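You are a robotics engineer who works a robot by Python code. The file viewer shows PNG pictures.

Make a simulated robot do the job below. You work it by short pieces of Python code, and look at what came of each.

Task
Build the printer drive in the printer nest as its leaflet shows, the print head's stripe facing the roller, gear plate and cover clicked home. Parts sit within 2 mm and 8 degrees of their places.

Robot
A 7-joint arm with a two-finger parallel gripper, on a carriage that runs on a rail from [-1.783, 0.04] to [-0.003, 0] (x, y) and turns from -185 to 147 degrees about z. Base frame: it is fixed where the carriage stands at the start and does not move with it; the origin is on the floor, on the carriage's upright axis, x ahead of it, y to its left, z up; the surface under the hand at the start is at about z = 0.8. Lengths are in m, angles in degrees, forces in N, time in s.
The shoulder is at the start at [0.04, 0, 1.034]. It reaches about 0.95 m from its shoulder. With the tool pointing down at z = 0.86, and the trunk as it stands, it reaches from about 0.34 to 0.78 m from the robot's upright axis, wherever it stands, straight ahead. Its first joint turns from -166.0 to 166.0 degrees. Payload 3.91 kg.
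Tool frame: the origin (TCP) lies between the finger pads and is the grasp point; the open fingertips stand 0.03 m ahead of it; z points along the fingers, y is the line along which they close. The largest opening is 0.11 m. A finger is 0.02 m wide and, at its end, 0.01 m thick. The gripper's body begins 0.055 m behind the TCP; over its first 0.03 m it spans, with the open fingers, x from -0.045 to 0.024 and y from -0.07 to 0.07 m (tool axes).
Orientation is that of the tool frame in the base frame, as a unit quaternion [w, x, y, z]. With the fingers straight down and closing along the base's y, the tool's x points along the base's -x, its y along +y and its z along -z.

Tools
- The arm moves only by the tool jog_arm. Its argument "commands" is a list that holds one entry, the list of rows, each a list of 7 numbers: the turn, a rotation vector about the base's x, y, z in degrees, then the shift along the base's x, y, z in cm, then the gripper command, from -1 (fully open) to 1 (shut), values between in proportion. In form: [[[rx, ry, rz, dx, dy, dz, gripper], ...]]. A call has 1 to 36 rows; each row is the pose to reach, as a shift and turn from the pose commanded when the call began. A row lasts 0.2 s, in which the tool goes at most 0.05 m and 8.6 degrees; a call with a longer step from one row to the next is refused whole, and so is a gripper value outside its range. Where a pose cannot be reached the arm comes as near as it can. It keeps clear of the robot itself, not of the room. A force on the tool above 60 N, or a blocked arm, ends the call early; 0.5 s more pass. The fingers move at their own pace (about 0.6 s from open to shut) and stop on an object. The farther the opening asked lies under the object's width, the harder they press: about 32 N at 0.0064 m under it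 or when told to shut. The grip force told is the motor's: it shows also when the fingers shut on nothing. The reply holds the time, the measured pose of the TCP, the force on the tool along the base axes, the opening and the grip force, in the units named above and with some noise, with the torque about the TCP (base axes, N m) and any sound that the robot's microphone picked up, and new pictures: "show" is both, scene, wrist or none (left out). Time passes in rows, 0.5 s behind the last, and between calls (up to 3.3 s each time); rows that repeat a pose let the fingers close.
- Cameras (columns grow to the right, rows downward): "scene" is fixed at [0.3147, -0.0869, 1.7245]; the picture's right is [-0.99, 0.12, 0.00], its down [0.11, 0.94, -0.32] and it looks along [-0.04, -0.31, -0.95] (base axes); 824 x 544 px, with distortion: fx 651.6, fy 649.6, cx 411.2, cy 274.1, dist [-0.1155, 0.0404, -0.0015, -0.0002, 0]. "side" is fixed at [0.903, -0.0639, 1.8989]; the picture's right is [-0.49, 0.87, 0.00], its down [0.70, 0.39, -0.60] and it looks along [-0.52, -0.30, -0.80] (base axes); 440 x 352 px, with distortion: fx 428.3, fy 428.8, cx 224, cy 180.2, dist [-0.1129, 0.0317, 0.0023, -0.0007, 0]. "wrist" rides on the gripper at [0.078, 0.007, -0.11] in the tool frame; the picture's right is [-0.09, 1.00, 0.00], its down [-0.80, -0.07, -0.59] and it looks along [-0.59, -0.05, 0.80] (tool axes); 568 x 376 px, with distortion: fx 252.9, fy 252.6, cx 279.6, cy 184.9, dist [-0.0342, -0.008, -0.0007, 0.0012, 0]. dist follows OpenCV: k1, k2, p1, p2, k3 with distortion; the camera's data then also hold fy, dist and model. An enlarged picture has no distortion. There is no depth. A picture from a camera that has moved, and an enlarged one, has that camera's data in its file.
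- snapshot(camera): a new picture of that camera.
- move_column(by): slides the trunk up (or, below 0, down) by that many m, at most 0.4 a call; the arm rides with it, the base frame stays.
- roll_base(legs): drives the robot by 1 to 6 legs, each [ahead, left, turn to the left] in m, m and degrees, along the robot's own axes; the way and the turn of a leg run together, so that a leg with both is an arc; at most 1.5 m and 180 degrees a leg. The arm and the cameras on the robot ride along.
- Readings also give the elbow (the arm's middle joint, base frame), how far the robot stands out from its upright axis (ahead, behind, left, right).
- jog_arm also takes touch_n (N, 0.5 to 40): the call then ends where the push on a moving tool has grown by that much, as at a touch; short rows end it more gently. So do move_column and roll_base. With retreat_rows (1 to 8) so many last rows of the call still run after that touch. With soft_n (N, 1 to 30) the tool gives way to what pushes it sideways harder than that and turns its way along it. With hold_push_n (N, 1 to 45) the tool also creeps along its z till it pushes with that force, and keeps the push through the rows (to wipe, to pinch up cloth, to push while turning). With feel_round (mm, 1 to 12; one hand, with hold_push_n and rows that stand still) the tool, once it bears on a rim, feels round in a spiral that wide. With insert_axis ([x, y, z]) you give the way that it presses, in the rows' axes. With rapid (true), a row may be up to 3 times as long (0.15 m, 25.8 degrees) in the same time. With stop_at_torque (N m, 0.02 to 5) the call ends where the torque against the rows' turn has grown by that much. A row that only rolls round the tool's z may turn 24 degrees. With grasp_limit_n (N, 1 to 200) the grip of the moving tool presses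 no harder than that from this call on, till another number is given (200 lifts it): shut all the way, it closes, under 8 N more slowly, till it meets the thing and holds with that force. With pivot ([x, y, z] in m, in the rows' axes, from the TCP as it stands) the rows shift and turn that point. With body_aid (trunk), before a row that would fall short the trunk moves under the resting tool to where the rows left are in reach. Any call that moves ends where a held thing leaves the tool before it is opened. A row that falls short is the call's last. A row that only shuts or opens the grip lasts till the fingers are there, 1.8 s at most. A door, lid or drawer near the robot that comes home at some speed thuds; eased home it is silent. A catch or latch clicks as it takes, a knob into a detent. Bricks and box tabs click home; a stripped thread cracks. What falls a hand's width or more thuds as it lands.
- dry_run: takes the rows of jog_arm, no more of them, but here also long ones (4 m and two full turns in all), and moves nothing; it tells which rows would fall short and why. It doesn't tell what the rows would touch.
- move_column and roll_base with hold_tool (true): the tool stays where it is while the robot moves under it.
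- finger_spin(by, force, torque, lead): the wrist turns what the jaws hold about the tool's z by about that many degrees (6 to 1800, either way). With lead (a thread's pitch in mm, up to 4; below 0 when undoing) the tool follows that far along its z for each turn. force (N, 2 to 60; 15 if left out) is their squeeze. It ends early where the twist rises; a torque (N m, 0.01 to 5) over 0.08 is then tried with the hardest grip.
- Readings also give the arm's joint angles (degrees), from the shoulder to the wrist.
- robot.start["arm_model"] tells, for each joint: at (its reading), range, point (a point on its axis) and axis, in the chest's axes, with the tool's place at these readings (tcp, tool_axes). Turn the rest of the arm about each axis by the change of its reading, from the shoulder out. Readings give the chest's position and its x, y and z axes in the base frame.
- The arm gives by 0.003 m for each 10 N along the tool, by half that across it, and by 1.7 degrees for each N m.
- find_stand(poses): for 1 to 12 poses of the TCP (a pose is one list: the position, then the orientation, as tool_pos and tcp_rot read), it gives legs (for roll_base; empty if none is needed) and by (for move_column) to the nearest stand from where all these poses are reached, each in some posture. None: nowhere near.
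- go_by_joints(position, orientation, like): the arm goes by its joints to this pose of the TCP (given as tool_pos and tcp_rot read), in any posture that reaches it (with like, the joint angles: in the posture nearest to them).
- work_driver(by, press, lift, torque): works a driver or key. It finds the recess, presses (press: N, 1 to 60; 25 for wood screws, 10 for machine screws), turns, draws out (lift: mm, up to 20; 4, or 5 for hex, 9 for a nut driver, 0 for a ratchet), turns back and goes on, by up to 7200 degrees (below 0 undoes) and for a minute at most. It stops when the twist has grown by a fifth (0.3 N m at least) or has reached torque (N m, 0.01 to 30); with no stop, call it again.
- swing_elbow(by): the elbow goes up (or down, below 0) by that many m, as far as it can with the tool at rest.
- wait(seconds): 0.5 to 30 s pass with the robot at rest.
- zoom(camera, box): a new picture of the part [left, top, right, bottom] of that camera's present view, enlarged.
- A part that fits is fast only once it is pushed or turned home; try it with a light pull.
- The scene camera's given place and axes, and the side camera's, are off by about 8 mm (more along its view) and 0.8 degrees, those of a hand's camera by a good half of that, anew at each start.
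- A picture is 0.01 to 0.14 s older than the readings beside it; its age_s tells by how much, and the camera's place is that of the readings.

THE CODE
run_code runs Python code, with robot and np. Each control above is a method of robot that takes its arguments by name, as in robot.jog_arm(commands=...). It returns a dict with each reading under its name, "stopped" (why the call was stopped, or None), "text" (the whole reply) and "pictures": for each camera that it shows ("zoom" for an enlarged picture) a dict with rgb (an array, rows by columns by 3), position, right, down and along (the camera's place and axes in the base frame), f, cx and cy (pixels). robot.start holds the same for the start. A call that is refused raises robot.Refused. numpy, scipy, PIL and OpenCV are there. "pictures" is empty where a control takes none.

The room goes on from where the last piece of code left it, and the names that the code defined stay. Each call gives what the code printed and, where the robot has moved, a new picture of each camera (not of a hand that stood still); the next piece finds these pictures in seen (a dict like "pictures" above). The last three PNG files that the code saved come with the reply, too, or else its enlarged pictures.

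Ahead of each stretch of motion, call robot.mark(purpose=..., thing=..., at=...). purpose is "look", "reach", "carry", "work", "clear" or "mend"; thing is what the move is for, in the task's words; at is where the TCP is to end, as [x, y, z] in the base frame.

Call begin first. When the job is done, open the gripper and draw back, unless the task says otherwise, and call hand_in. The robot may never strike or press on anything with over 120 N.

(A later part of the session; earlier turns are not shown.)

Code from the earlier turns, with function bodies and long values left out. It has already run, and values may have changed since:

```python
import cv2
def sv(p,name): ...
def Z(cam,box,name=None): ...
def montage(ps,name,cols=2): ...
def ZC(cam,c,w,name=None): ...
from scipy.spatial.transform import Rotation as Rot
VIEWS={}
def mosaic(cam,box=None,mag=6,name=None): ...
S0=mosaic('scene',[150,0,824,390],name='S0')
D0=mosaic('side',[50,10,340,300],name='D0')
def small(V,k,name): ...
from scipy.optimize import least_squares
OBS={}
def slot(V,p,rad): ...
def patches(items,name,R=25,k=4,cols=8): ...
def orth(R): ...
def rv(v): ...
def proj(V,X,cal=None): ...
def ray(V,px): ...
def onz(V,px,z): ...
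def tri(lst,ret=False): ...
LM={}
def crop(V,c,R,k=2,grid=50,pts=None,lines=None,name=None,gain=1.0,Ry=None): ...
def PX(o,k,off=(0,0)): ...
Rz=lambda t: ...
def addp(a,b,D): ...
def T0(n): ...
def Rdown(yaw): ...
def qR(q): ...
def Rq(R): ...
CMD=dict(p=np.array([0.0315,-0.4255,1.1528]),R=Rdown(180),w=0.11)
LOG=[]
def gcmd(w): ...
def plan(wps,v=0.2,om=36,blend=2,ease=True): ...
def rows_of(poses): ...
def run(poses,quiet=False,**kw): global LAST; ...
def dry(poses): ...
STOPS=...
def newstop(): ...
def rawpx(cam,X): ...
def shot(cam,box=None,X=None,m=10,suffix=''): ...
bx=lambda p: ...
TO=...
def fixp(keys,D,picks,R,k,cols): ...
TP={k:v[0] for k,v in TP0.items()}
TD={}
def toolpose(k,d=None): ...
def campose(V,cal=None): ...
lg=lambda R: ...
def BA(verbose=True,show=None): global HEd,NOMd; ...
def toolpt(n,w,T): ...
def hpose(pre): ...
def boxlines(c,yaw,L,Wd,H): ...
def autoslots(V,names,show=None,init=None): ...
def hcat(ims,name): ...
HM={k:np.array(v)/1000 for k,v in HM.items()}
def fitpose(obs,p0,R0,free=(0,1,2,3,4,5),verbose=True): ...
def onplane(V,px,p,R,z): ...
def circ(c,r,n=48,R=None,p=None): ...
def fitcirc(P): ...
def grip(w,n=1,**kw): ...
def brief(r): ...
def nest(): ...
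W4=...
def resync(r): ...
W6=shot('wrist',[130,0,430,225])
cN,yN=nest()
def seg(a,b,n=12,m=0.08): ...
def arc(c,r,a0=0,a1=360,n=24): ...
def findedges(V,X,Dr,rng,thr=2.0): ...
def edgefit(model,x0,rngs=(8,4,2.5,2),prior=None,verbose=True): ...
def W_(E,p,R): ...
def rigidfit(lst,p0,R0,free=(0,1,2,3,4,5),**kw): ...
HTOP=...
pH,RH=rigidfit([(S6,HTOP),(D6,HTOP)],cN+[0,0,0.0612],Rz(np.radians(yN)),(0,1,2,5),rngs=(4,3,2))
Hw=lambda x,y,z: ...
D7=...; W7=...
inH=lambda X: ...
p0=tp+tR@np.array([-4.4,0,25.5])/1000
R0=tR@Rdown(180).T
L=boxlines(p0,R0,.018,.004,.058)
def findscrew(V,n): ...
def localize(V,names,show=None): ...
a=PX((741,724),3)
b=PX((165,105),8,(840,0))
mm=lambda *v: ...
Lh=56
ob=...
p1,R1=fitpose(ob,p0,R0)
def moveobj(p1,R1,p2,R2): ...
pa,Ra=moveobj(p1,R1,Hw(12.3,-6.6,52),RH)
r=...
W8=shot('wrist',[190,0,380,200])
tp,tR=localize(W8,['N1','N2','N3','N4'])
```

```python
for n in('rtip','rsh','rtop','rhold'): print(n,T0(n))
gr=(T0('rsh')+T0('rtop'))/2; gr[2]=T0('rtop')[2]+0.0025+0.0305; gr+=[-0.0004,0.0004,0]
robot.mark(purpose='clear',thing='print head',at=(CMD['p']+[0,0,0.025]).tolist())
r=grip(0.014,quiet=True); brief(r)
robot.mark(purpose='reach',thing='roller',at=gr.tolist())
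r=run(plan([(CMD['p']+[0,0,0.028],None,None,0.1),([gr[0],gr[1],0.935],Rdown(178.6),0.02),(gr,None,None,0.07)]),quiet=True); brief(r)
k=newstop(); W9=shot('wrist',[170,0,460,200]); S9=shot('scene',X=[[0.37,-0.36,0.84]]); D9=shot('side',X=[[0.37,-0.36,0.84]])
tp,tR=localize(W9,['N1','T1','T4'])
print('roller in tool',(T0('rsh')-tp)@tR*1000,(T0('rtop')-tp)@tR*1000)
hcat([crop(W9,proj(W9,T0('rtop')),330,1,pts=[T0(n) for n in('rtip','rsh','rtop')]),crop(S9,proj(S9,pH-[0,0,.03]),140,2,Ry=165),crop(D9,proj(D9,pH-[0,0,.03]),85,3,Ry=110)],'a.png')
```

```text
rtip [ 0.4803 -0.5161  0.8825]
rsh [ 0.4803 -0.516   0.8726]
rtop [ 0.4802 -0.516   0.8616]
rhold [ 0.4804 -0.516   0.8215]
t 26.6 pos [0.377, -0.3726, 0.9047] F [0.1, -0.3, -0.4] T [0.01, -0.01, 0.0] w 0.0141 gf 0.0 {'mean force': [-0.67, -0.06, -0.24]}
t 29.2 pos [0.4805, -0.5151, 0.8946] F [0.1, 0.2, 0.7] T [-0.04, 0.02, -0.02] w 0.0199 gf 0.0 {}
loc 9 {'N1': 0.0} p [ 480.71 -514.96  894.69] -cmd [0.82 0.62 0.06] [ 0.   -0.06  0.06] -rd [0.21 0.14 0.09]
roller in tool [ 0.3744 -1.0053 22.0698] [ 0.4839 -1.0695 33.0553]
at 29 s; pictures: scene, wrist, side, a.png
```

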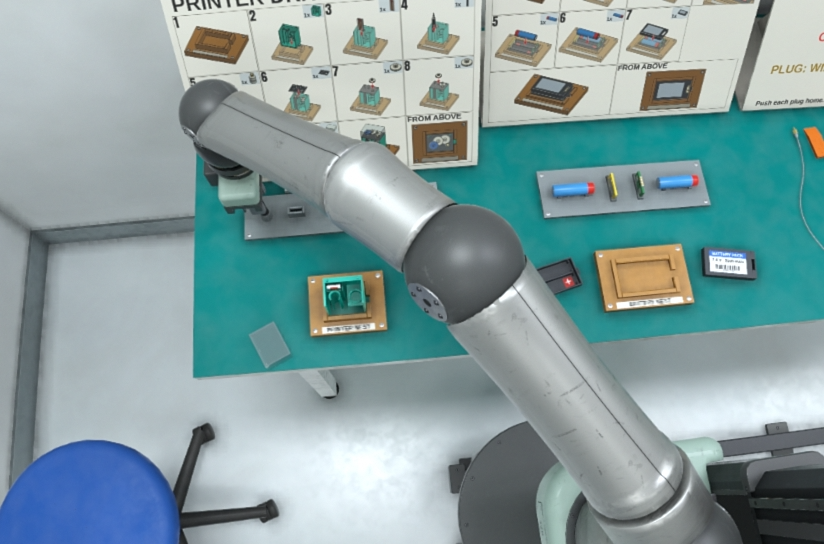

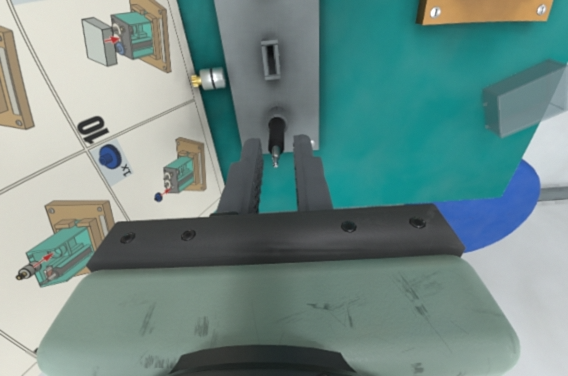

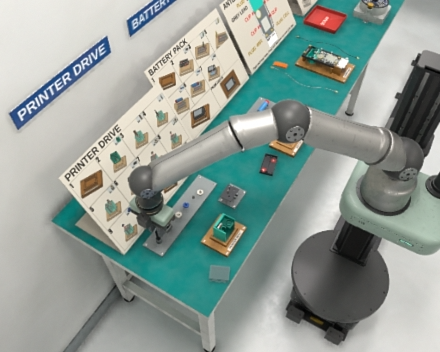

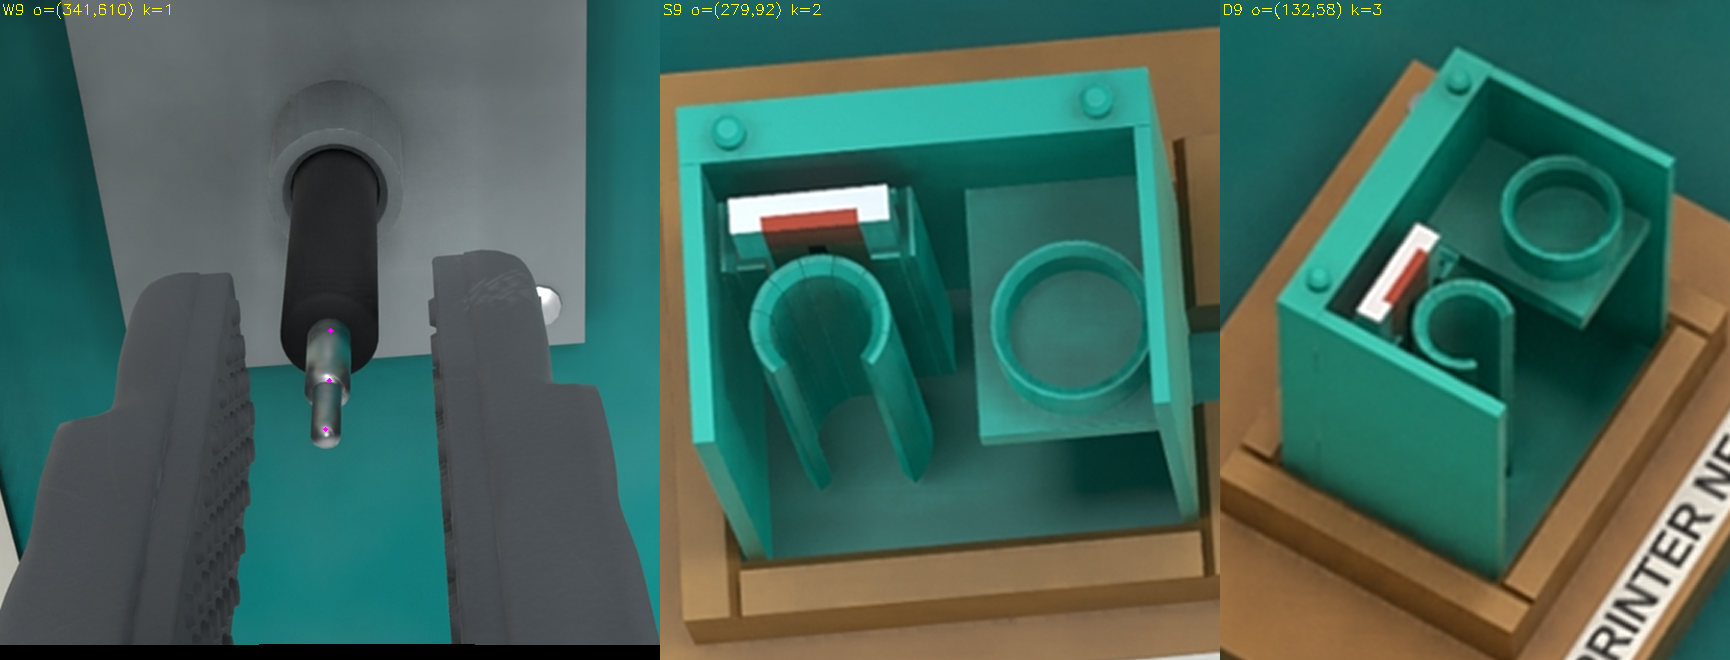

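```python
a=PX((279,92),2,(660,0)); b=PX((132,58),3,(1220,0))
pH,RH=rigidfit([(S9,HTOP),(D9,HTOP)],pH,RH,(0,1,2,5),rngs=(4,3,2))
for p,q in[((727,199),(1356,309)),((888,184),(1420,224)),((890,219),(1442,236)),((730,234),(1378,322))]: print(inH(tri([(S9,a(*p)),(D9,b(*q))])))
p1=CMD['p']+tR@mm(0,-1.1,0)
r=run([(p1,CMD['R'],0.012),(p1,CMD['R'],0)],grasp_limit_n=20,quiet=True); brief(r)
if 0.001<r['width']<0.0058:
    tgt=Hw(12.5,5.2,0)+[0.0003,0,0]
    robot.mark(purpose='carry',thing='roller',at=(tgt+[0,0,0.03]).tolist())
    r=run(plan([(p1+[0,0,0.022],None,None,0.06),([p1[0],p1[1],0.955],None,None,0.15),([0.5*(p1[0]+tgt[0]),0.5*(p1[1]+tgt[1]),0.979],None,None),([tgt[0],tgt[1],0.979],None,None,0.15),([tgt[0],tgt[1],0.9655],None,None,0.05)]),quiet=True); brief(r)
    k=newstop(); W10=shot('wrist',[190,0,380,200]); D10=shot('side',X=[[0.37,-0.36,0.84],[0.377,-0.37,0.94]])
    tp,tR=localize(W10,['N1','N2','N3','N4'])
    hcat([crop(W10,proj(W10,pH+[0.012,0,.01]),200,2,Ry=225,gain=1.3),crop(D10,proj(D10,pH+[0,0,.02]),112,3,Ry=150,gain=1.3)],'a.png')
```

```text
edgefit n 168 med 0.21 in<1px 0.99
  pose [ 368.6959 -363.402   873.7815] rpy [ 0.   0.  -1.4]
[21.6916 -8.6667 -0.5725]
[ 3.3565 -8.5454 -0.8226]
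[ 3.3774 -4.4671 -0.945 ]
[21.6217 -4.6914 -1.14  ]
t 30.1 pos [0.4812, -0.5154, 0.894] F [0.8, 0.3, -0.2] T [0.0, -0.02, 0.0] w 0.0036 gf 31.1 {}
t 32.8 pos [0.381, -0.3578, 0.9648] F [-0.2, -0.8, 0.9] T [-0.04, 0.02, 0.02] w 0.0033 gf 19.3 {}
loc 10 {'N1': 0.2, 'N2': 0.2, 'N3': 0.4, 'N4': 0.5} p [ 381.29 -358.02  965.  ] -cmd [-0.33  0.49 -0.5 ] [ 0.07 -0.15  0.01] -rd [ 0.29 -0.22  0.2 ]
at 33 s; pictures: scene, wrist, side, a.png
```

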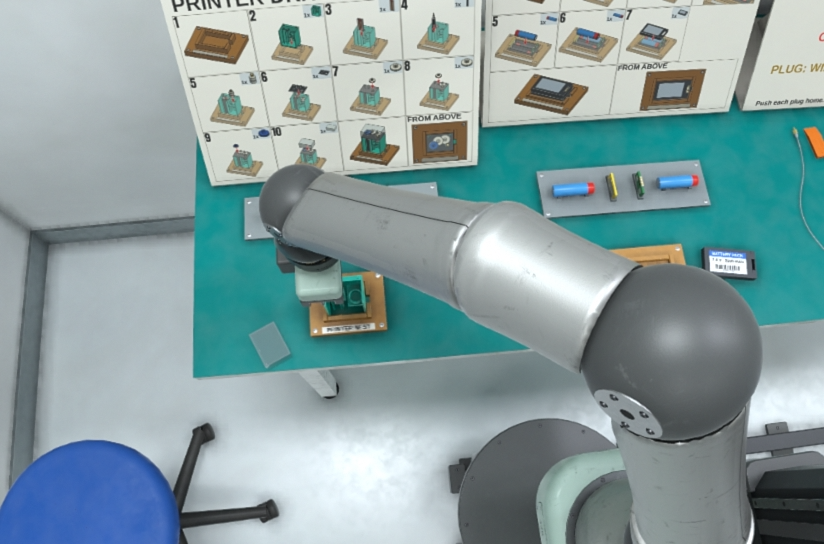

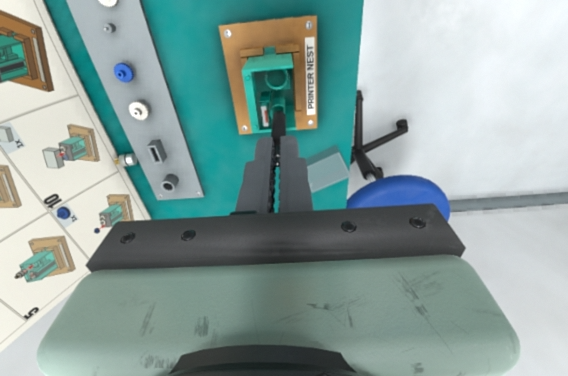

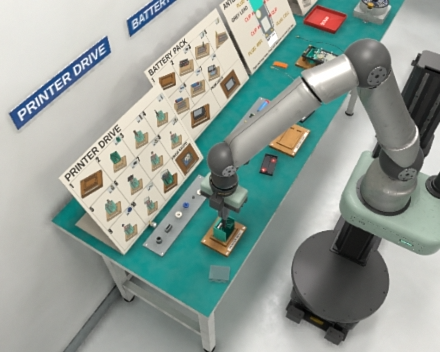

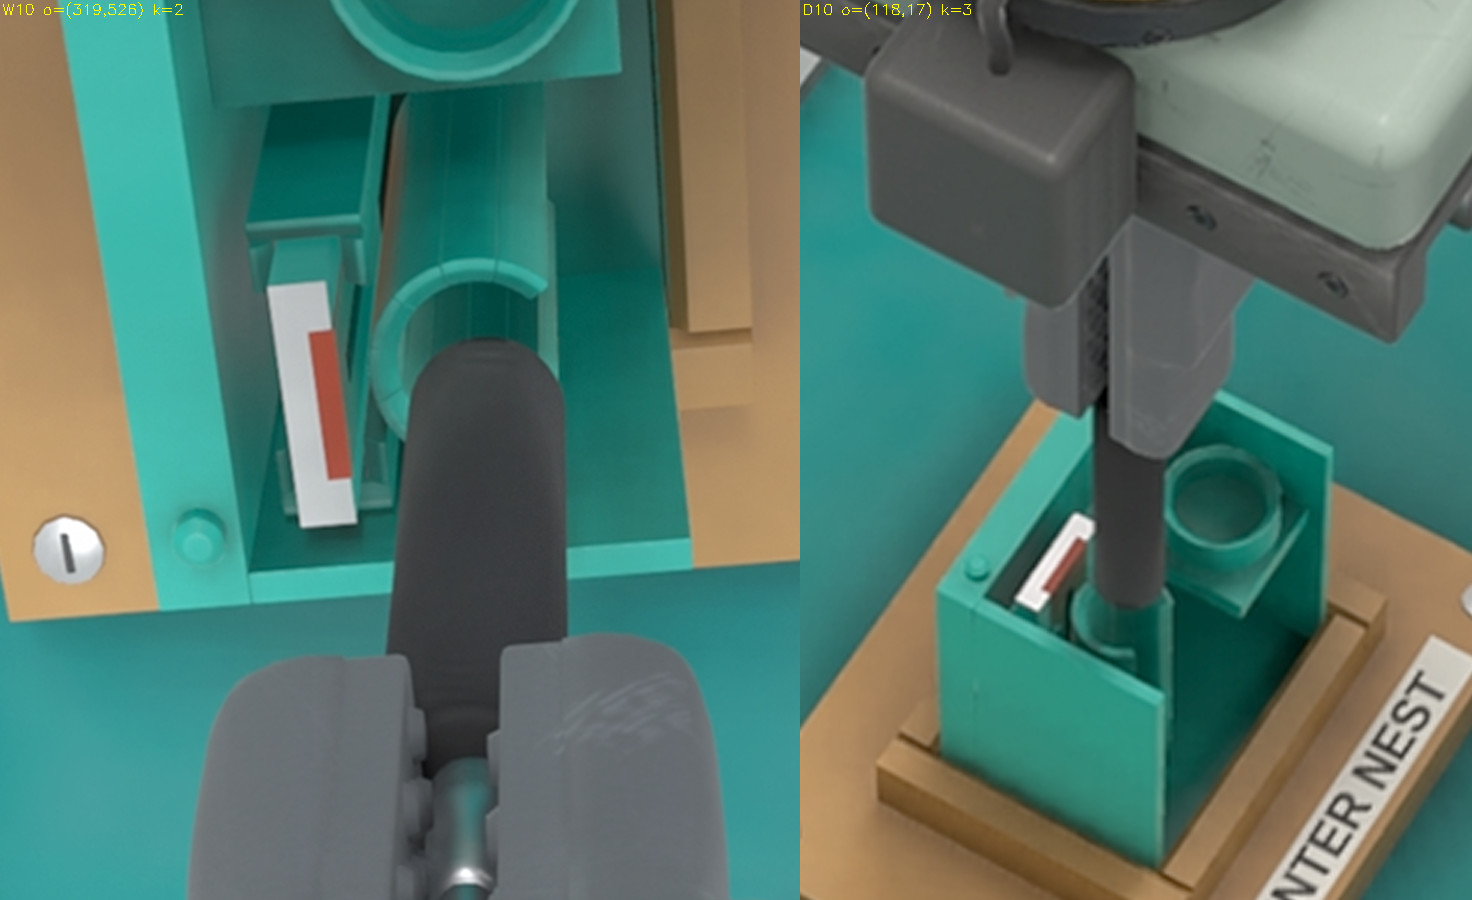

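```python
def cylsil(r,z0,z1,n=12):
    def E(V,p,R):
        c=(campose(V)[0]-p)@R*1000; t=np.arctan2(c[1],c[0]); h=np.arccos(min(1,r/np.hypot(c[0],c[1])))
        return W_(np.vstack([seg((r*np.cos(u),r*np.sin(u),z0),(r*np.cos(u),r*np.sin(u),z1),n,0.02) for u in(t+h,t-h)]),p,R)
    return E
def viewarc(r,z,near=True,span=70,n=12):
    def E(V,p,R):
        c=(campose(V)[0]-p)@R; t=np.degrees(np.arctan2(c[1],c[0]))+(0 if near else 180)
        return W_(arc((0,0,z),r,t-span,t+span+2*span/(n-1),n),p,R)
    return E
# floor thickness from the earlier close picture
a=PX((150,220),2.2); ob=[(W4,HM[n],np.array(p)) for n,p in {'FR':(614,923),'FL':(1221,875),'BL':(1213,1229),'BR':(696,1263),'FLb':(1151,646),'FRb':(707,684)}.items()]
q,Q=fitpose(ob,cN+[0,0,0.08],Rz(0),verbose=False)
for px in[(719,695),(1133,661)]:
    c,d=ray(W4,px); c=(c-q)@Q; d=d@Q; print('floor',(c+d*(0.02-c[1])/d[1])*1000)
p0=tp+tR@mm(0,0,33); R0=rv([np.radians(1),0,0])
for rr in(5.4,5.5,5.6):
    p1,R1=rigidfit([(W10,cylsil(rr,-53,-10)),(D10,cylsil(rr,-53,-15)),(W10,cylsil(2.25,0,4,3))],p0,R0,(0,1,3,4),rngs=(10,6,3,2))
    print(rr,'top',inH(p1),'bot',inH(p1-R1[:,2]*.056),'tool',(p1-tp)@tR*1000)
L=[circ(mm(0,0,-56),.0055,R=R1,p=p1),circ(mm(0,0,0),.00225,R=R1,p=p1),circ(mm(0,0,11),.00225,R=R1,p=p1),circ(mm(12.5,5.2,-6),.008,R=RH,p=pH)]
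hcat([crop(W10,proj(W10,pH+[0.012,0.005,.02]),100,2,Ry=200,gain=1.3,lines=L),crop(D10,proj(D10,pH+[0.012,0.005,.02]),50,6,Ry=66,gain=1.3,lines=L)],'a.png')
```

```text
floor [-24.9563  20.     -57.676 ]
floor [ 24.5045  20.     -57.2152]
edgefit n 46 med 0.44 in<1px 0.98
  pose [ 381.05   -358.0263  932.0009] rpy [ 0.56  0.65 -0.  ]
5.4 top [12.2192  5.6757 58.2195] bot [11.5705  6.2053  2.2257] tool [ 0.3255 -0.0607 32.9991]
edgefit n 46 med 0.24 in<1px 0.98
  pose [ 381.2215 -358.0411  932.0009] rpy [ 0.57  0.66 -0.  ]
5.5 top [12.3909  5.6651 58.2195] bot [11.7315  6.2035  2.2259] tool [ 0.1537 -0.0713 32.9995]
edgefit n 44 med 0.5 in<1px 0.8
  pose [ 380.0229 -358.4568  932.0009] rpy [ 1.11 -0.95 -0.  ]
5.6 top [11.2029  5.2203 58.2195] bot [12.1005  6.3236  2.2375] tool [ 1.3419 -0.516  32.9959]
at 33 s; pictures: a.png
```

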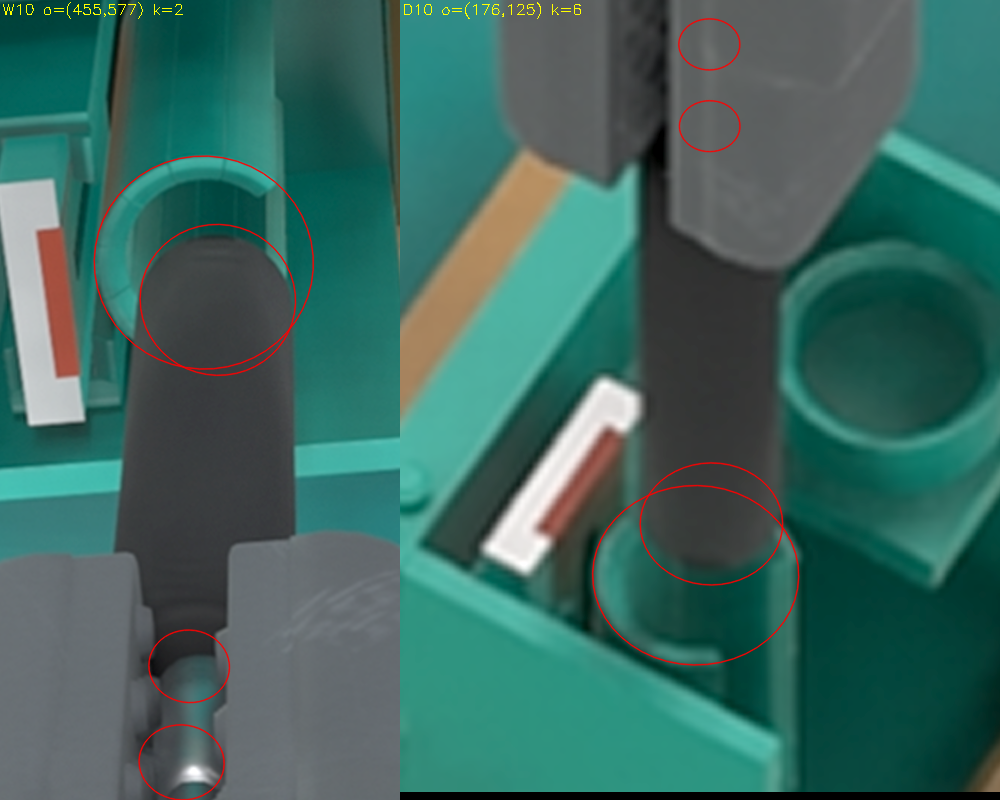

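```python
def Rfromz(z):
    z=np.array(z)/np.linalg.norm(z); return Rot.align_vectors([z],[[0,0,1]])[0].as_matrix()
p1=Hw(12.35,5.67,58.2); R1=Rfromz(p1-Hw(11.9,6.2,2.2))
pa,Ra=moveobj(p1,R1,Hw(12.5,5.3,53),np.eye(3))
r=run(plan([(pa,Ra,None,0.02),(pa-[0,0,0.009],None,None,0.016),(pa+[-0.0002,0.0003,-0.05],None,None,0.025),(pa+[-0.0002,0.0003,-0.055],None,None,0.012)],blend=1),touch_n=3,quiet=True); brief(r); print(CMD['p'])
k=newstop(); W11=shot('wrist',[190,0,380,200]); tp,tR=localize(W11,['N1','N2','N3','N4']); print('rubber top',inH(tp+tR[:,2]*0.033))
crop(W11,proj(W11,pH+[0,0,-.0]),300,1.5,name='a.png');
```

```text
STOPPED stopped in row 6: the force on the tool changed by as much as was asked; the commanded pose now lies on the row's line, as far along as the tool got
t 34.5 pos [0.3812, -0.359, 0.9542] F [-0.2, -0.1, -0.1] T [-0.03, -0.01, 0.01] w 0.0033 gf 19.7 {'stopped in row 6': "the force on the tool changed by as much as was asked; the commanded pose now lies on the row's line, as far along as the tool got"}
[ 0.3813 -0.3583  0.9053]
loc 11 {'N1': 0.1, 'N2': 0.4, 'N3': 0.5, 'N4': 0.6} p [ 381.4  -358.34  953.77] -cmd [ 0.1  -0.08 48.47] [ 0.14 -0.19  0.04] -rd [ 0.2   0.66 -0.43]
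rubber top [12.9508  5.1427 46.9937]
at 34 s; pictures: scene, wrist, side, a.png
```

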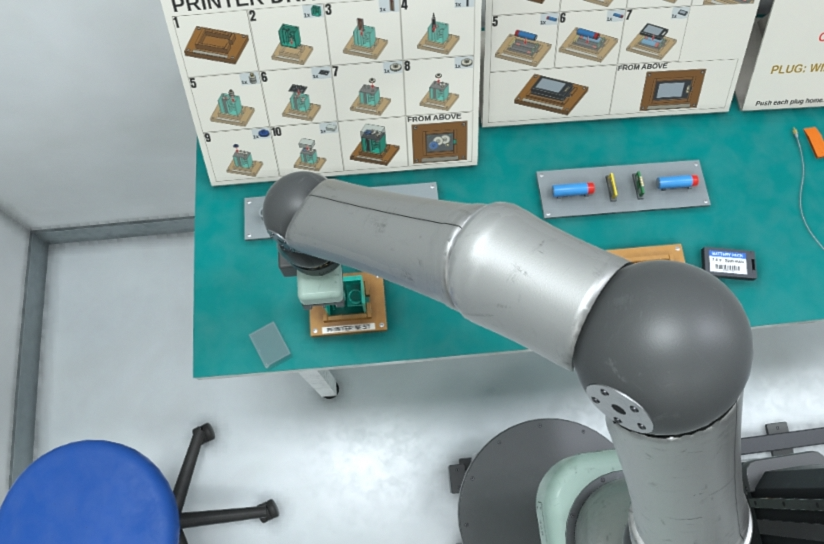

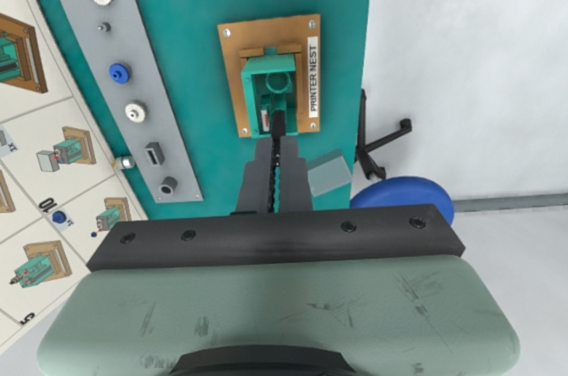

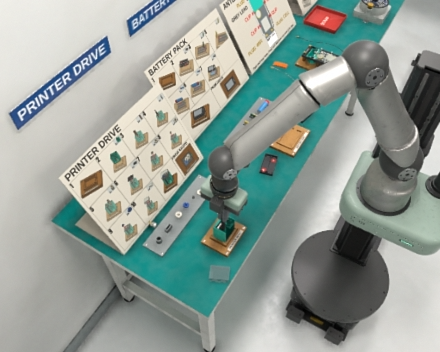

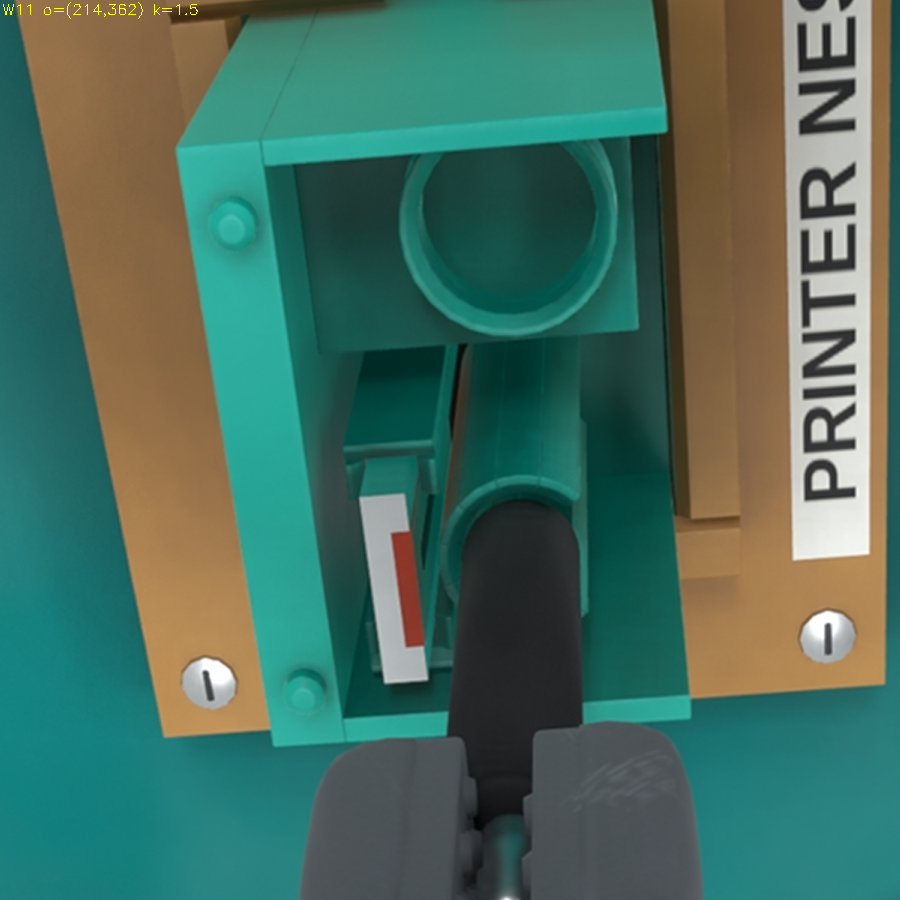

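```python
import re
def run(poses,quiet=True,**kw):
    global LAST
    for i in range(0,len(poses),36):
        ch=poses[i:i+36]; prev=(CMD['p'].copy(),CMD['R'].copy(),CMD['w'])
        r=robot.jog_arm(commands=[rows_of(ch)],**kw); LAST=r
        CMD.update(p=ch[-1][0].copy(),R=ch[-1][1].copy(),w=ch[-1][2])
        if r['stopped']:
            print('STOPPED',r['stopped']); m=re.search(r'row (\d+)',r['stopped']); j=int(m.group(1)) if m else len(ch)
            pp=([prev]+ch)[:j+1]; best=None
            for A,B in zip(pp[:-1],pp[1:]):
                d=B[0]-A[0]; t=np.clip((np.array(r['tool_pos'])-A[0])@d/max(d@d,1e-12),0,1); q=A[0]+t*d; e=np.linalg.norm(q-r['tool_pos'])
                if best is None or e<=best[0]: best=(e,q,rv(t*lg(B[1]@A[1].T))@A[1])
            CMD.update(p=best[1],R=best[2],w=pp[-1][2])
        LOG.append((dict(CMD),{k:v for k,v in r.items() if k!='pictures'}))
        if r['stopped']: break
    if not quiet: print(r['text'])
    return r
def brief(r): print('t',r['time'],'cmd',(CMD['p']*1000).round(1),'pos',r['tool_pos'],'F',r['wrist_force'],'T',r['torque'],'w',r['width'],'gf',r['gripper_force'],{k:v for k,v in r.items() if k not in robot.start and 'allow' not in k and 'stopped in' not in k})
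CMD['p']=np.array([pa[0],pa[1],0.9541]); STOPS[11]['cmd']=(CMD['p'].copy(),CMD['R'].copy())
D11=shot('side',X=[[0.37,-0.36,0.84],[0.377,-0.37,0.94]])
q,Q=rigidfit([(W11,HTOP)],pH,RH,(0,1,5),rngs=(4,3,2)); print(inH(q))
p0=tp+tR@mm(0.2,0,33)
p1,R1=rigidfit([(W11,cylsil(5.5,-50,-10)),(D11,cylsil(5.5,-50,-15)),(W11,viewarc(2.25,0,True,40,5))],p0,np.eye(3),(0,1,3,4),rngs=(5,3,2))
print('top',inH(p1),'bot',inH(p1-R1[:,2]*.056),'tool',(p1-tp)@tR*1000)
L=[circ(mm(0,0,-54),.0055,R=R1,p=p1),circ(mm(0,0,0),.00225,R=R1,p=p1),circ(mm(0,0,11),.00225,R=R1,p=p1),circ(mm(12.5,5.2,-6),.008,R=Q,p=q)]
hcat([crop(W10,(W10['cx'],W10['cy']-300),80,3,Ry=150,gain=1.6),crop(W11,(W11['cx'],W11['cy']-300),80,3,Ry=150,gain=1.6,lines=L),crop(D11,proj(D11,pH+[0.012,0.005,.01]),40,8,Ry=56,gain=1.3)],'a.png')
```

```text
edgefit n 79 med 0.36 in<1px 0.82
  pose [ 369.1316 -363.2647  873.7815] rpy [ 0.    0.   -1.77]
[0.4322 0.1479 0.    ]
edgefit n 44 med 0.22 in<1px 0.95
  pose [ 382.0339 -358.6775  920.7729] rpy [0.03 0.81 0.  ]
top [13.2186  5.0487 46.9914] bot [12.43    5.0625 -9.003 ] tool [-0.2677 -0.0941 33.0059]
at 34 s; pictures: a.png
```

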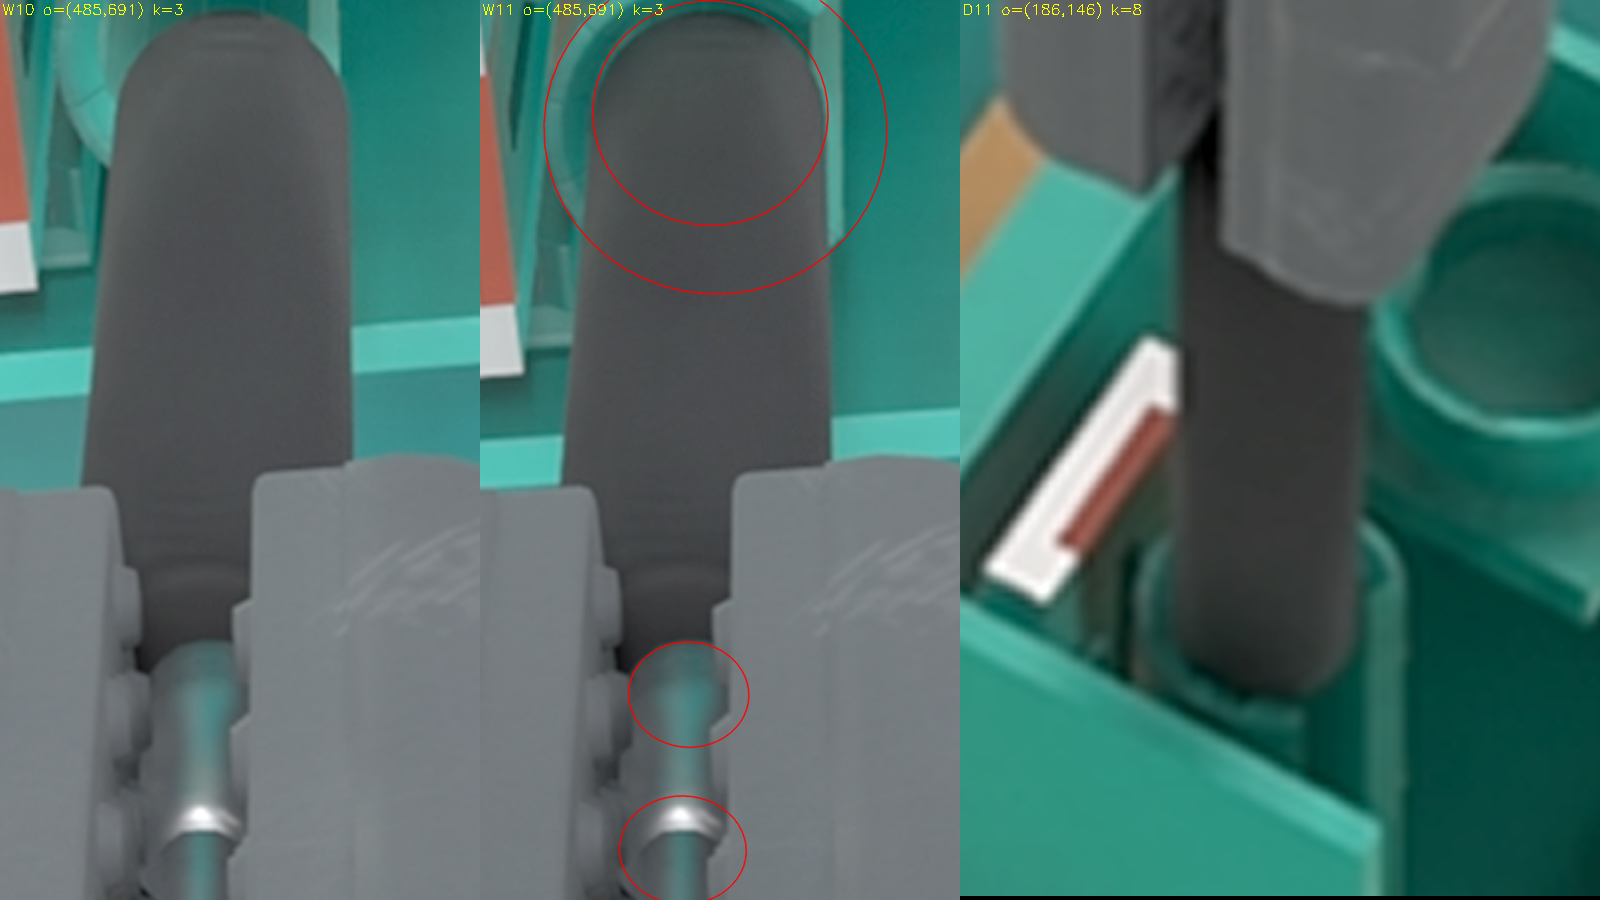

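```python
pa=CMD['p'].copy()
r=run(plan([(pa+[-0.0002,0.0002,-0.005],None,None,0.012),(pa+[-0.0006,0.0004,-0.044],None,None,0.025),(pa+[-0.0006,0.0004,-0.049],None,None,0.012)],blend=1),touch_n=5); brief(r)
k=newstop(); W12=shot('wrist',[190,0,380,200]); tp,tR=localize(W12,['N1','N2','N3','N4']); print('rubber top',inH(tp+tR[:,2]*0.033))
q,Q=rigidfit([(W12,HTOP)],q,Q,(0,1,5),rngs=(4,3,2)); print(inH(q))
crop(W12,proj(W12,pH+[0,0,-.0]),300,1.2,name='a.png');
```

```text
t 37.4 cmd [ 380.9 -358.2  905.1] pos [0.3805, -0.3579, 0.9038] F [-0.6, -0.6, -0.6] T [-0.01, 0.02, 0.04] w 0.0033 gf 20.6 {}
loc 12 {'N1': 0.2, 'N2': 0.2, 'N3': 0.3, 'N4': 0.5} p [ 380.72 -358.02  904.92] -cmd [-0.18  0.14 -0.18] [ 0.1  -0.24  0.03] -rd [ 0.22 -0.12  1.12]
rubber top [12.2944  5.4251 -1.863 ]
edgefit n 50 med 0.45 in<1px 0.88
  pose [ 368.8924 -363.4656  873.7815] rpy [ 0.    0.   -1.39]
[ 0.198  -0.0588  0.    ]
at 37 s; pictures: scene, wrist, side, a.png
```

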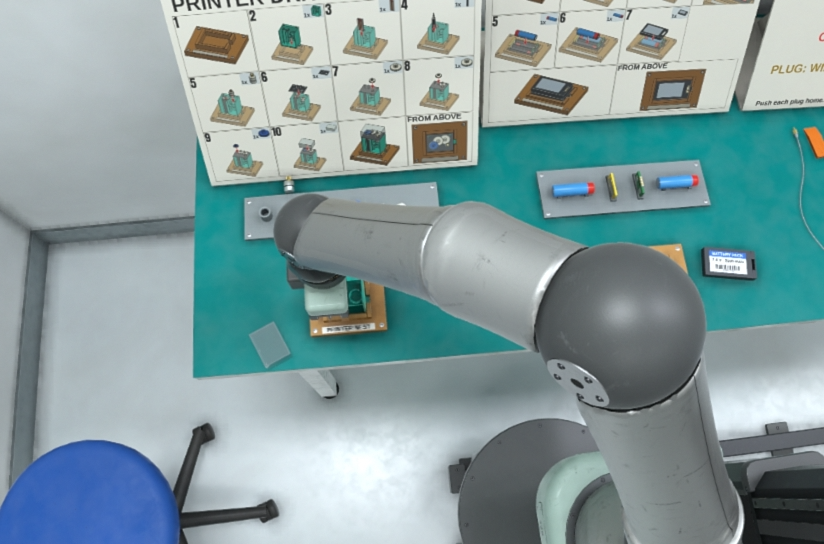

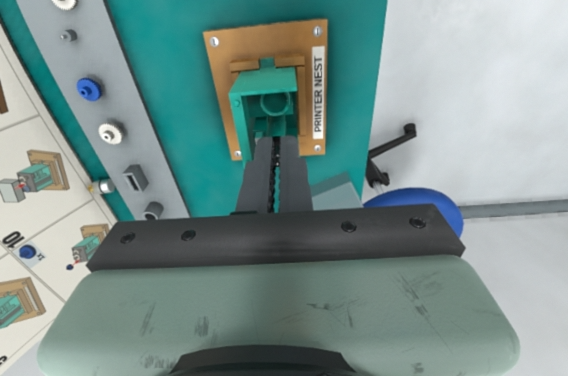

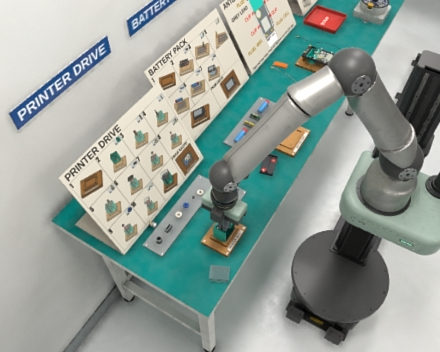

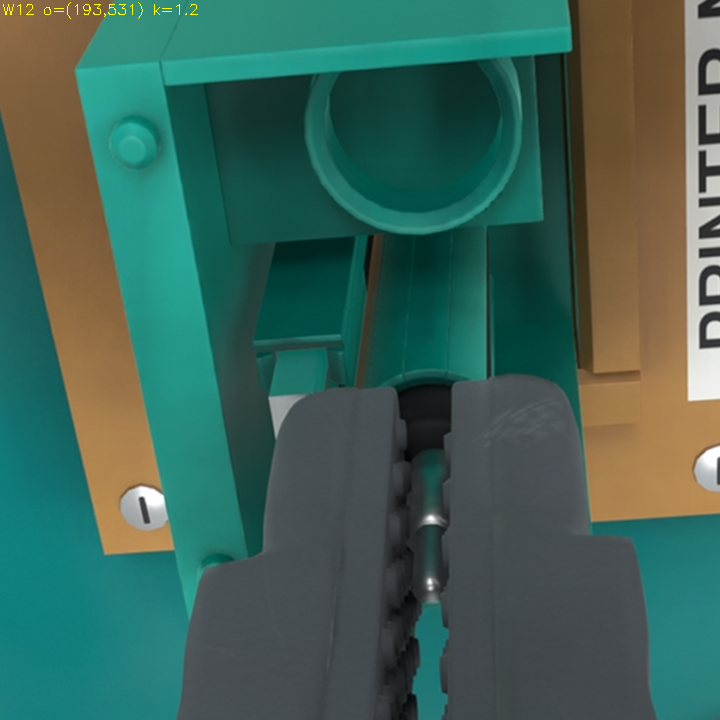

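```python
pH,RH=q,Q
mb=T0('mbase'); mt=T0('mtip'); print(mb,mt)
R0=Rfromz(mt-mb)
def mmodel(x,Vs):
    p=mb+x[:3]; R=R0@rv([x[3],x[4],0]); rb=7.5+x[5]*1000; rp=3.9+x[6]*1000; out=[]
    for V in Vs:
        out+= [(V,cylsil(rb,2,14)(V,p,R)),(V,cylsil(3.0,17.5,19,3)(V,p,R)),(V,viewarc(rb,8,True,55)(V,p,R)),(V,viewarc(rb,9.6+x[6]*1000,True,55)(V,p,R))]
    return out
x=edgefit(lambda x:mmodel(x,[S0,D0,W6]),np.zeros(7),rngs=(8,5,3,2))
pM=mb+x[:3]; RM=R0@rv([x[3],x[4],0]); print(pM,RM[:,2],x[5:]*1000)
def mlines(p,R): return [circ(mm(0,0,z),r/1000,R=R,p=p) for z,r in((0,6.5),(1,7.5),(16,7.5),(20,3.9),(23.5,3.9))]
hcat([crop(V,proj(V,pM+RM[:,2]*0.012),n,250/n,lines=mlines(pM,RM)) for V,n in((S0,70),(D0,40),(W6,110))],'a.png')
BP=[[(S0,PX((630,1090),2)(417,125)),(W6,(549,958))],[(S0,PX((630,1090),2)(426,124)),(W6,(546,950))]]
print([tri(l,True) for l in BP])
hcat([crop(S0,(800,870),100,2.5),crop(W9,proj(W9,[0.461,-0.622,0.885]),125,2),crop(D0,proj(D0,[0.461,-0.622,0.885]),62,4)],'b.png')
```

```text
[ 0.4436 -0.5533  0.8058] [ 0.4426 -0.5766  0.8104]
edgefit n 158 med 0.23 in<1px 0.97
[ 0.4435 -0.5526  0.8057] [-0.0232 -0.9887  0.1482] [0.0514 0.3137]
[(array([ 0.4572, -0.5797,  0.8104]), array([0.0937, 0.0937])), (array([ 0.4561, -0.58  ,  0.8097]), array([0.0752, 0.0752]))]
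at 37 s; pictures: a.png, b.png
```

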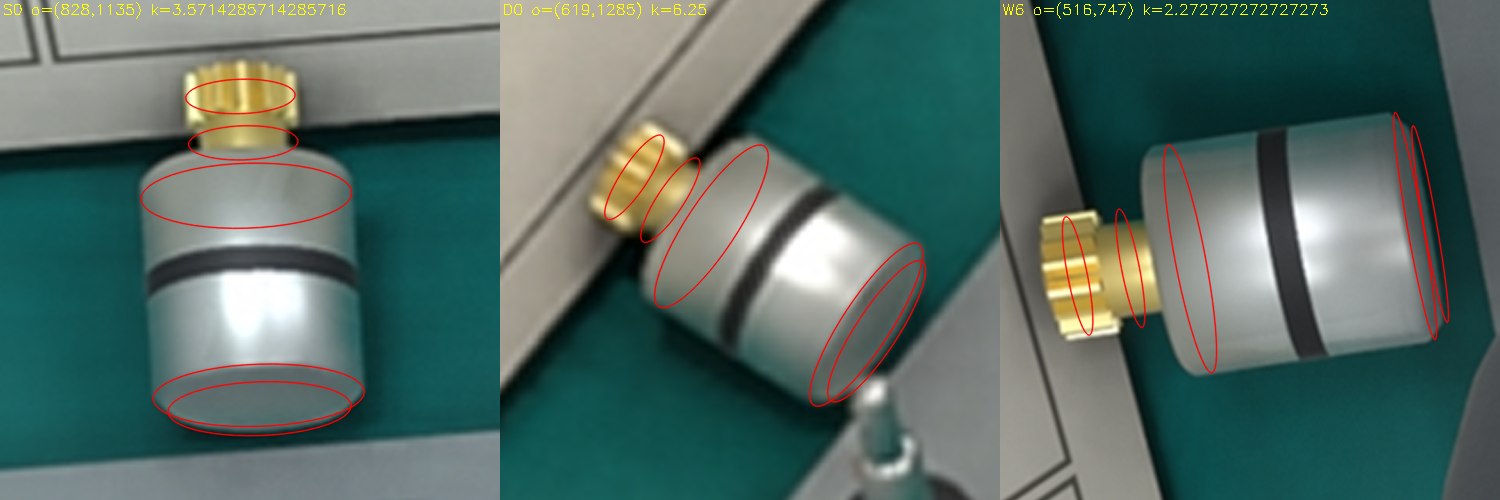

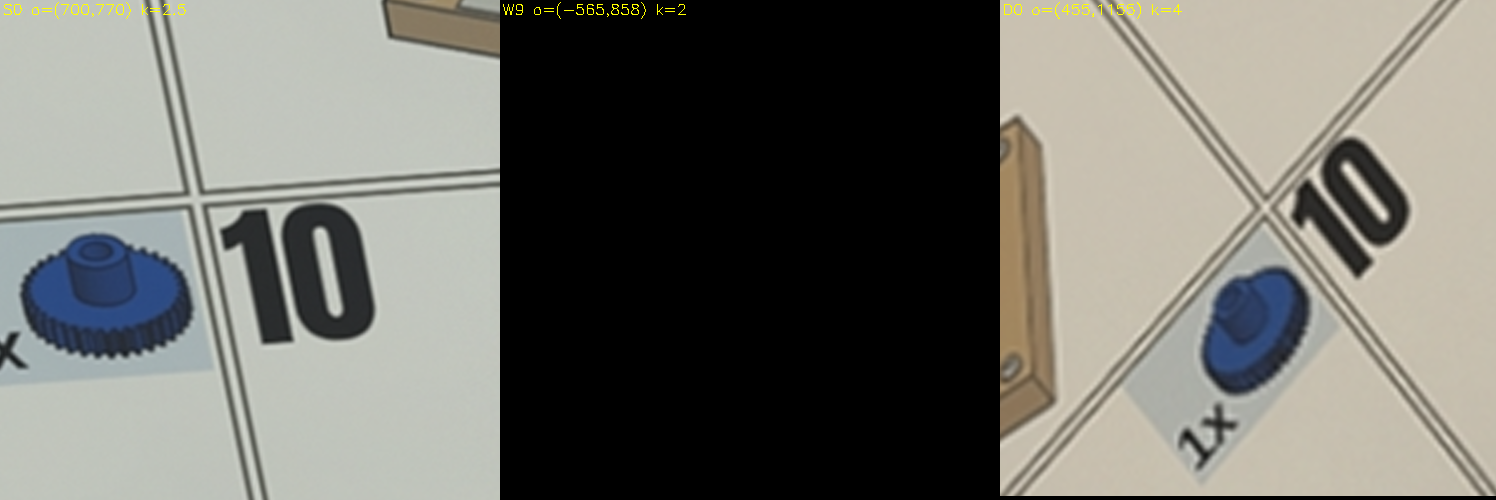

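```python
Xb1=tri([(S0,PX((700,770),2.5)(197,200)),(D0,PX((455,1155),4,(1000,0))(1266,208))],True); Xb0=np.array([0.4566,-0.5798,0.810]); print(Xb1)
d=Xb1[0]-Xb0; print('board lean',np.degrees(np.arctan2(-d[1],d[2])))
def mmodel(x,Vs):
    p=mb0+x[:3]; R=R0@rv([x[3],x[4],0]); rb=7.5; out=[]
    for V in Vs:
        out+= [(V,cylsil(rb,2,16)(V,p,R)),(V,cylsil(3.0+x[5]*1000,19.3,20.5,3)(V,p,R)),(V,viewarc(rb+.05,8.1,True,60)(V,p,R)),(V,viewarc(rb+.05,9.9+x[6]*1000,True,60)(V,p,R))]
    return out
mb0=np.array([0.4435,-0.5526,0.8073]); R0=Rfromz([-0.023,-1,0])
x=edgefit(lambda x:mmodel(x,[S0,D0,W6]),np.zeros(7),rngs=(5,3,2))
pM=mb0+x[:3]; RM=R0@rv([x[3],x[4],0]); print(pM,RM[:,2],x[5:]*1000)
def mlines(p,R): return [circ(mm(0,0,z),r/1000,R=R,p=p) for z,r in((0,6.5),(1,7.5),(17,7.5),(18,6.5),(21.5,4),(24.5,4))]
hcat([crop(V,proj(V,pM+RM[:,2]*0.012),n,200/n,lines=mlines(pM,RM)) for V,n in((S0,70),(D0,40),(W6,110),(W9,120))],'a.png')
print('table edge',onz(S0,(580+400/2,1970+735/2),0.7998),onz(S0,(700*3,741*3),0.7998),'tray edge',onz(S0,(630+540/2,1090+341/2),0.8038))
print('cover',[T0('c%d'%i) for i in(1,2,3,4)])
```

```text
(array([ 0.4553, -0.6238,  0.885 ]), array([0.0239, 0.0239]))
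board lean 30.39792481162465
edgefit n 152 med 0.23 in<1px 0.97
[ 0.4435 -0.5545  0.8058] [-0.0244 -0.9879  0.1532] [ 0.1003 -1.7915]
table edge [ 0.4889 -0.2761  0.7998] [ 0.1737 -0.2676  0.7998] tray edge [ 0.4441 -0.5504  0.8038]
cover [array([ 0.5121, -0.3286,  0.8209]), array([ 0.4755, -0.3446,  0.8209]), array([ 0.454 , -0.295 ,  0.8211]), array([ 0.4908, -0.279 ,  0.821 ])]
at 37 s; pictures: a.png
```

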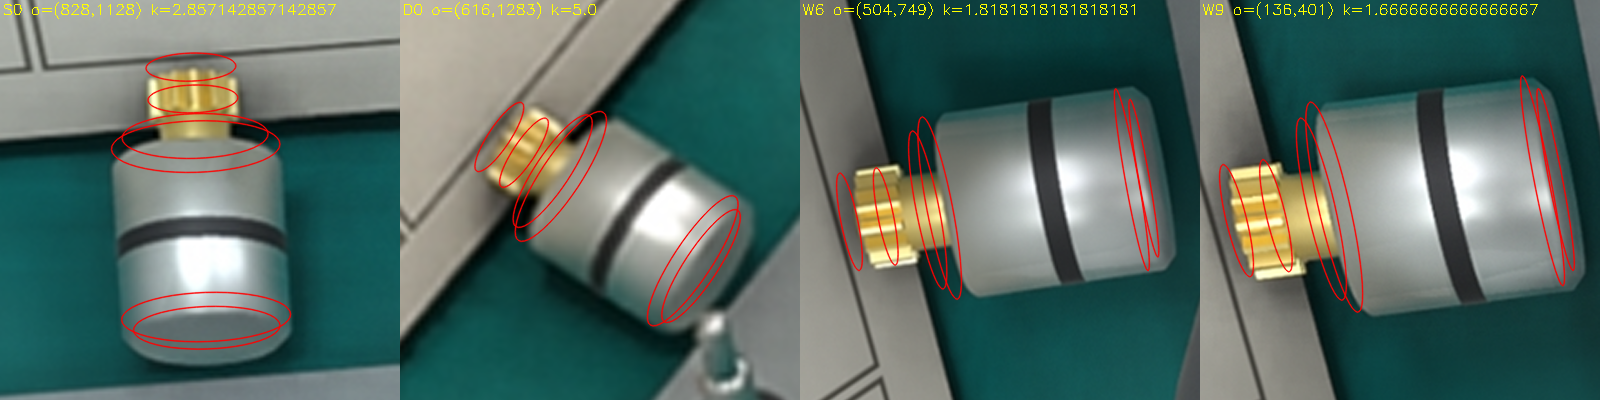

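```python
AM=robot.start['arm_model']; AP=np.array(AM['point']); AA=np.array(AM['axis']); AA/=np.linalg.norm(AA,axis=1)[:,None]
def FK(q,chest=(0,0,1.034)):
    R=np.eye(3); t=np.zeros(3); pts=[]
    for i in range(7):
        pts.append(R@AP[i]+t); Ri=rv(AA[i]*np.radians(q[i]-AM['at'][i])); t=R@(AP[i]-Ri@AP[i])+t; R=R@Ri
    return R@np.array(AM['tcp'])+t+chest,R@orth(np.array(AM['tool_axes']).T),np.array(pts)+chest
def IK(p,R,q0):
    q=np.array(q0,float)
    for _ in range(30):
        pp,RR,pts=FK(q); e=np.r_[p-pp,0.3*lg(R@RR.T)]
        if np.linalg.norm(e)<1e-5: break
        J=np.array([np.r_[(a:=FK(q+0.01*d))[0]-pp,0.3*lg(a[1]@RR.T)]/0.01 for d in np.eye(7)]).T
        q+=J.T@np.linalg.solve(J@J.T+1e-8*np.eye(6),e)
    return q
pM=np.array([0.4435,-0.5527,0.8057]); aM=np.array([-0.0235,-0.9887,0.148])
Rx=lambda d:rv([np.radians(d),0,0]); Rzd=lambda d:rv([0,0,np.radians(d)])
Rg=Rzd(-1.4)@Rx(4)@Rdown(90); gM=pM+aM*0.0113-Rg[:,2]*0.0265
nB=Rzd(-1.38)@np.array([0,np.cos(np.radians(30.3)),np.sin(np.radians(30.3))])
for n,v in{'tip':(-10,-25,30.5),'tip2':(-10,25,30.5),'box':(-47,-20,-55),'box2':(-50,-20,-65),'wrist':(-50,0,-200)}.items(): X=gM+Rg@mm(*v); print(n,X,((X-Xb0)@nB*1000).round(1))
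print('near corner',gM+Rg@mm(10,0,30.5))
save=dict(CMD)
for sp,phi in(((0.27,-0.315),0),((0.27,-0.315),15),((0.27,-0.312),28),((0.385,-0.3),0)):
    Rs_=Rzd(-1.4-phi)@Rx(4-81.5)@Rdown(90); ps=np.array([sp[0],sp[1],0.7995+0.0113])-Rs_[:,2]*0.0265
    pp=plan([(CMD['p']+[0,0,0.04],None,0.02),(gM+[0,0.01,0.11],Rg,0.03),(gM,None,None),(gM+[0,0.01,0.12],None,None),(ps+[0,0.0,0.13],Rs_,None),(ps,None,None)])
    q=LAST['joint angles']
    for p,R,w in pp: q=IK(p,R,q)
    print(sp,phi,q.round(0),FK(q)[2][[3,5]].ravel()); dry(pp)
```

```text
tip [ 0.418  -0.573   0.8027] 1.4
tip2 [ 0.468  -0.5742  0.8027] 1.4
box [ 0.422  -0.6159  0.8854] 6.1
box2 [ 0.4219 -0.6196  0.8952] 7.9
wrist [ 0.4416 -0.6295  1.0298] 67.7
near corner [ 0.4435 -0.5536  0.8041]
(0.27, -0.315) 0 [-50. 101. -57. 143.   8.  -8. 114.] [ 0.299   0.2638  0.9383  0.2755 -0.0891  0.8609]
36 would fall short: row 31, 32, 33, 34 (row 31: joint 4 at its end (1 is at the shoulder); short by 0.014 m and 3.0 degrees; another posture of the arm reaches the last pose; with body_aid the robot looks for a place from which the rows are in reach)
(0.27, -0.315) 15 [-43.  92. -58. 135. -15.  12. 132.] [ 0.339   0.2353  1.0016  0.3338 -0.0982  0.8609]
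37 every row is in reach
(0.27, -0.312) 28 [-33.  81. -54. 127. -23.  30. 138.] [ 0.3744  0.1811  1.0689  0.3809 -0.1151  0.8609]
37 every row is in reach
(0.385, -0.3) 0 [-48.  95. -63. 127. -10.   9. 123.] [ 0.3157  0.259   0.9814  0.3905 -0.0741  0.8609]
36 every row is in reach
at 37 s; pictures: scene, wrist, side
```

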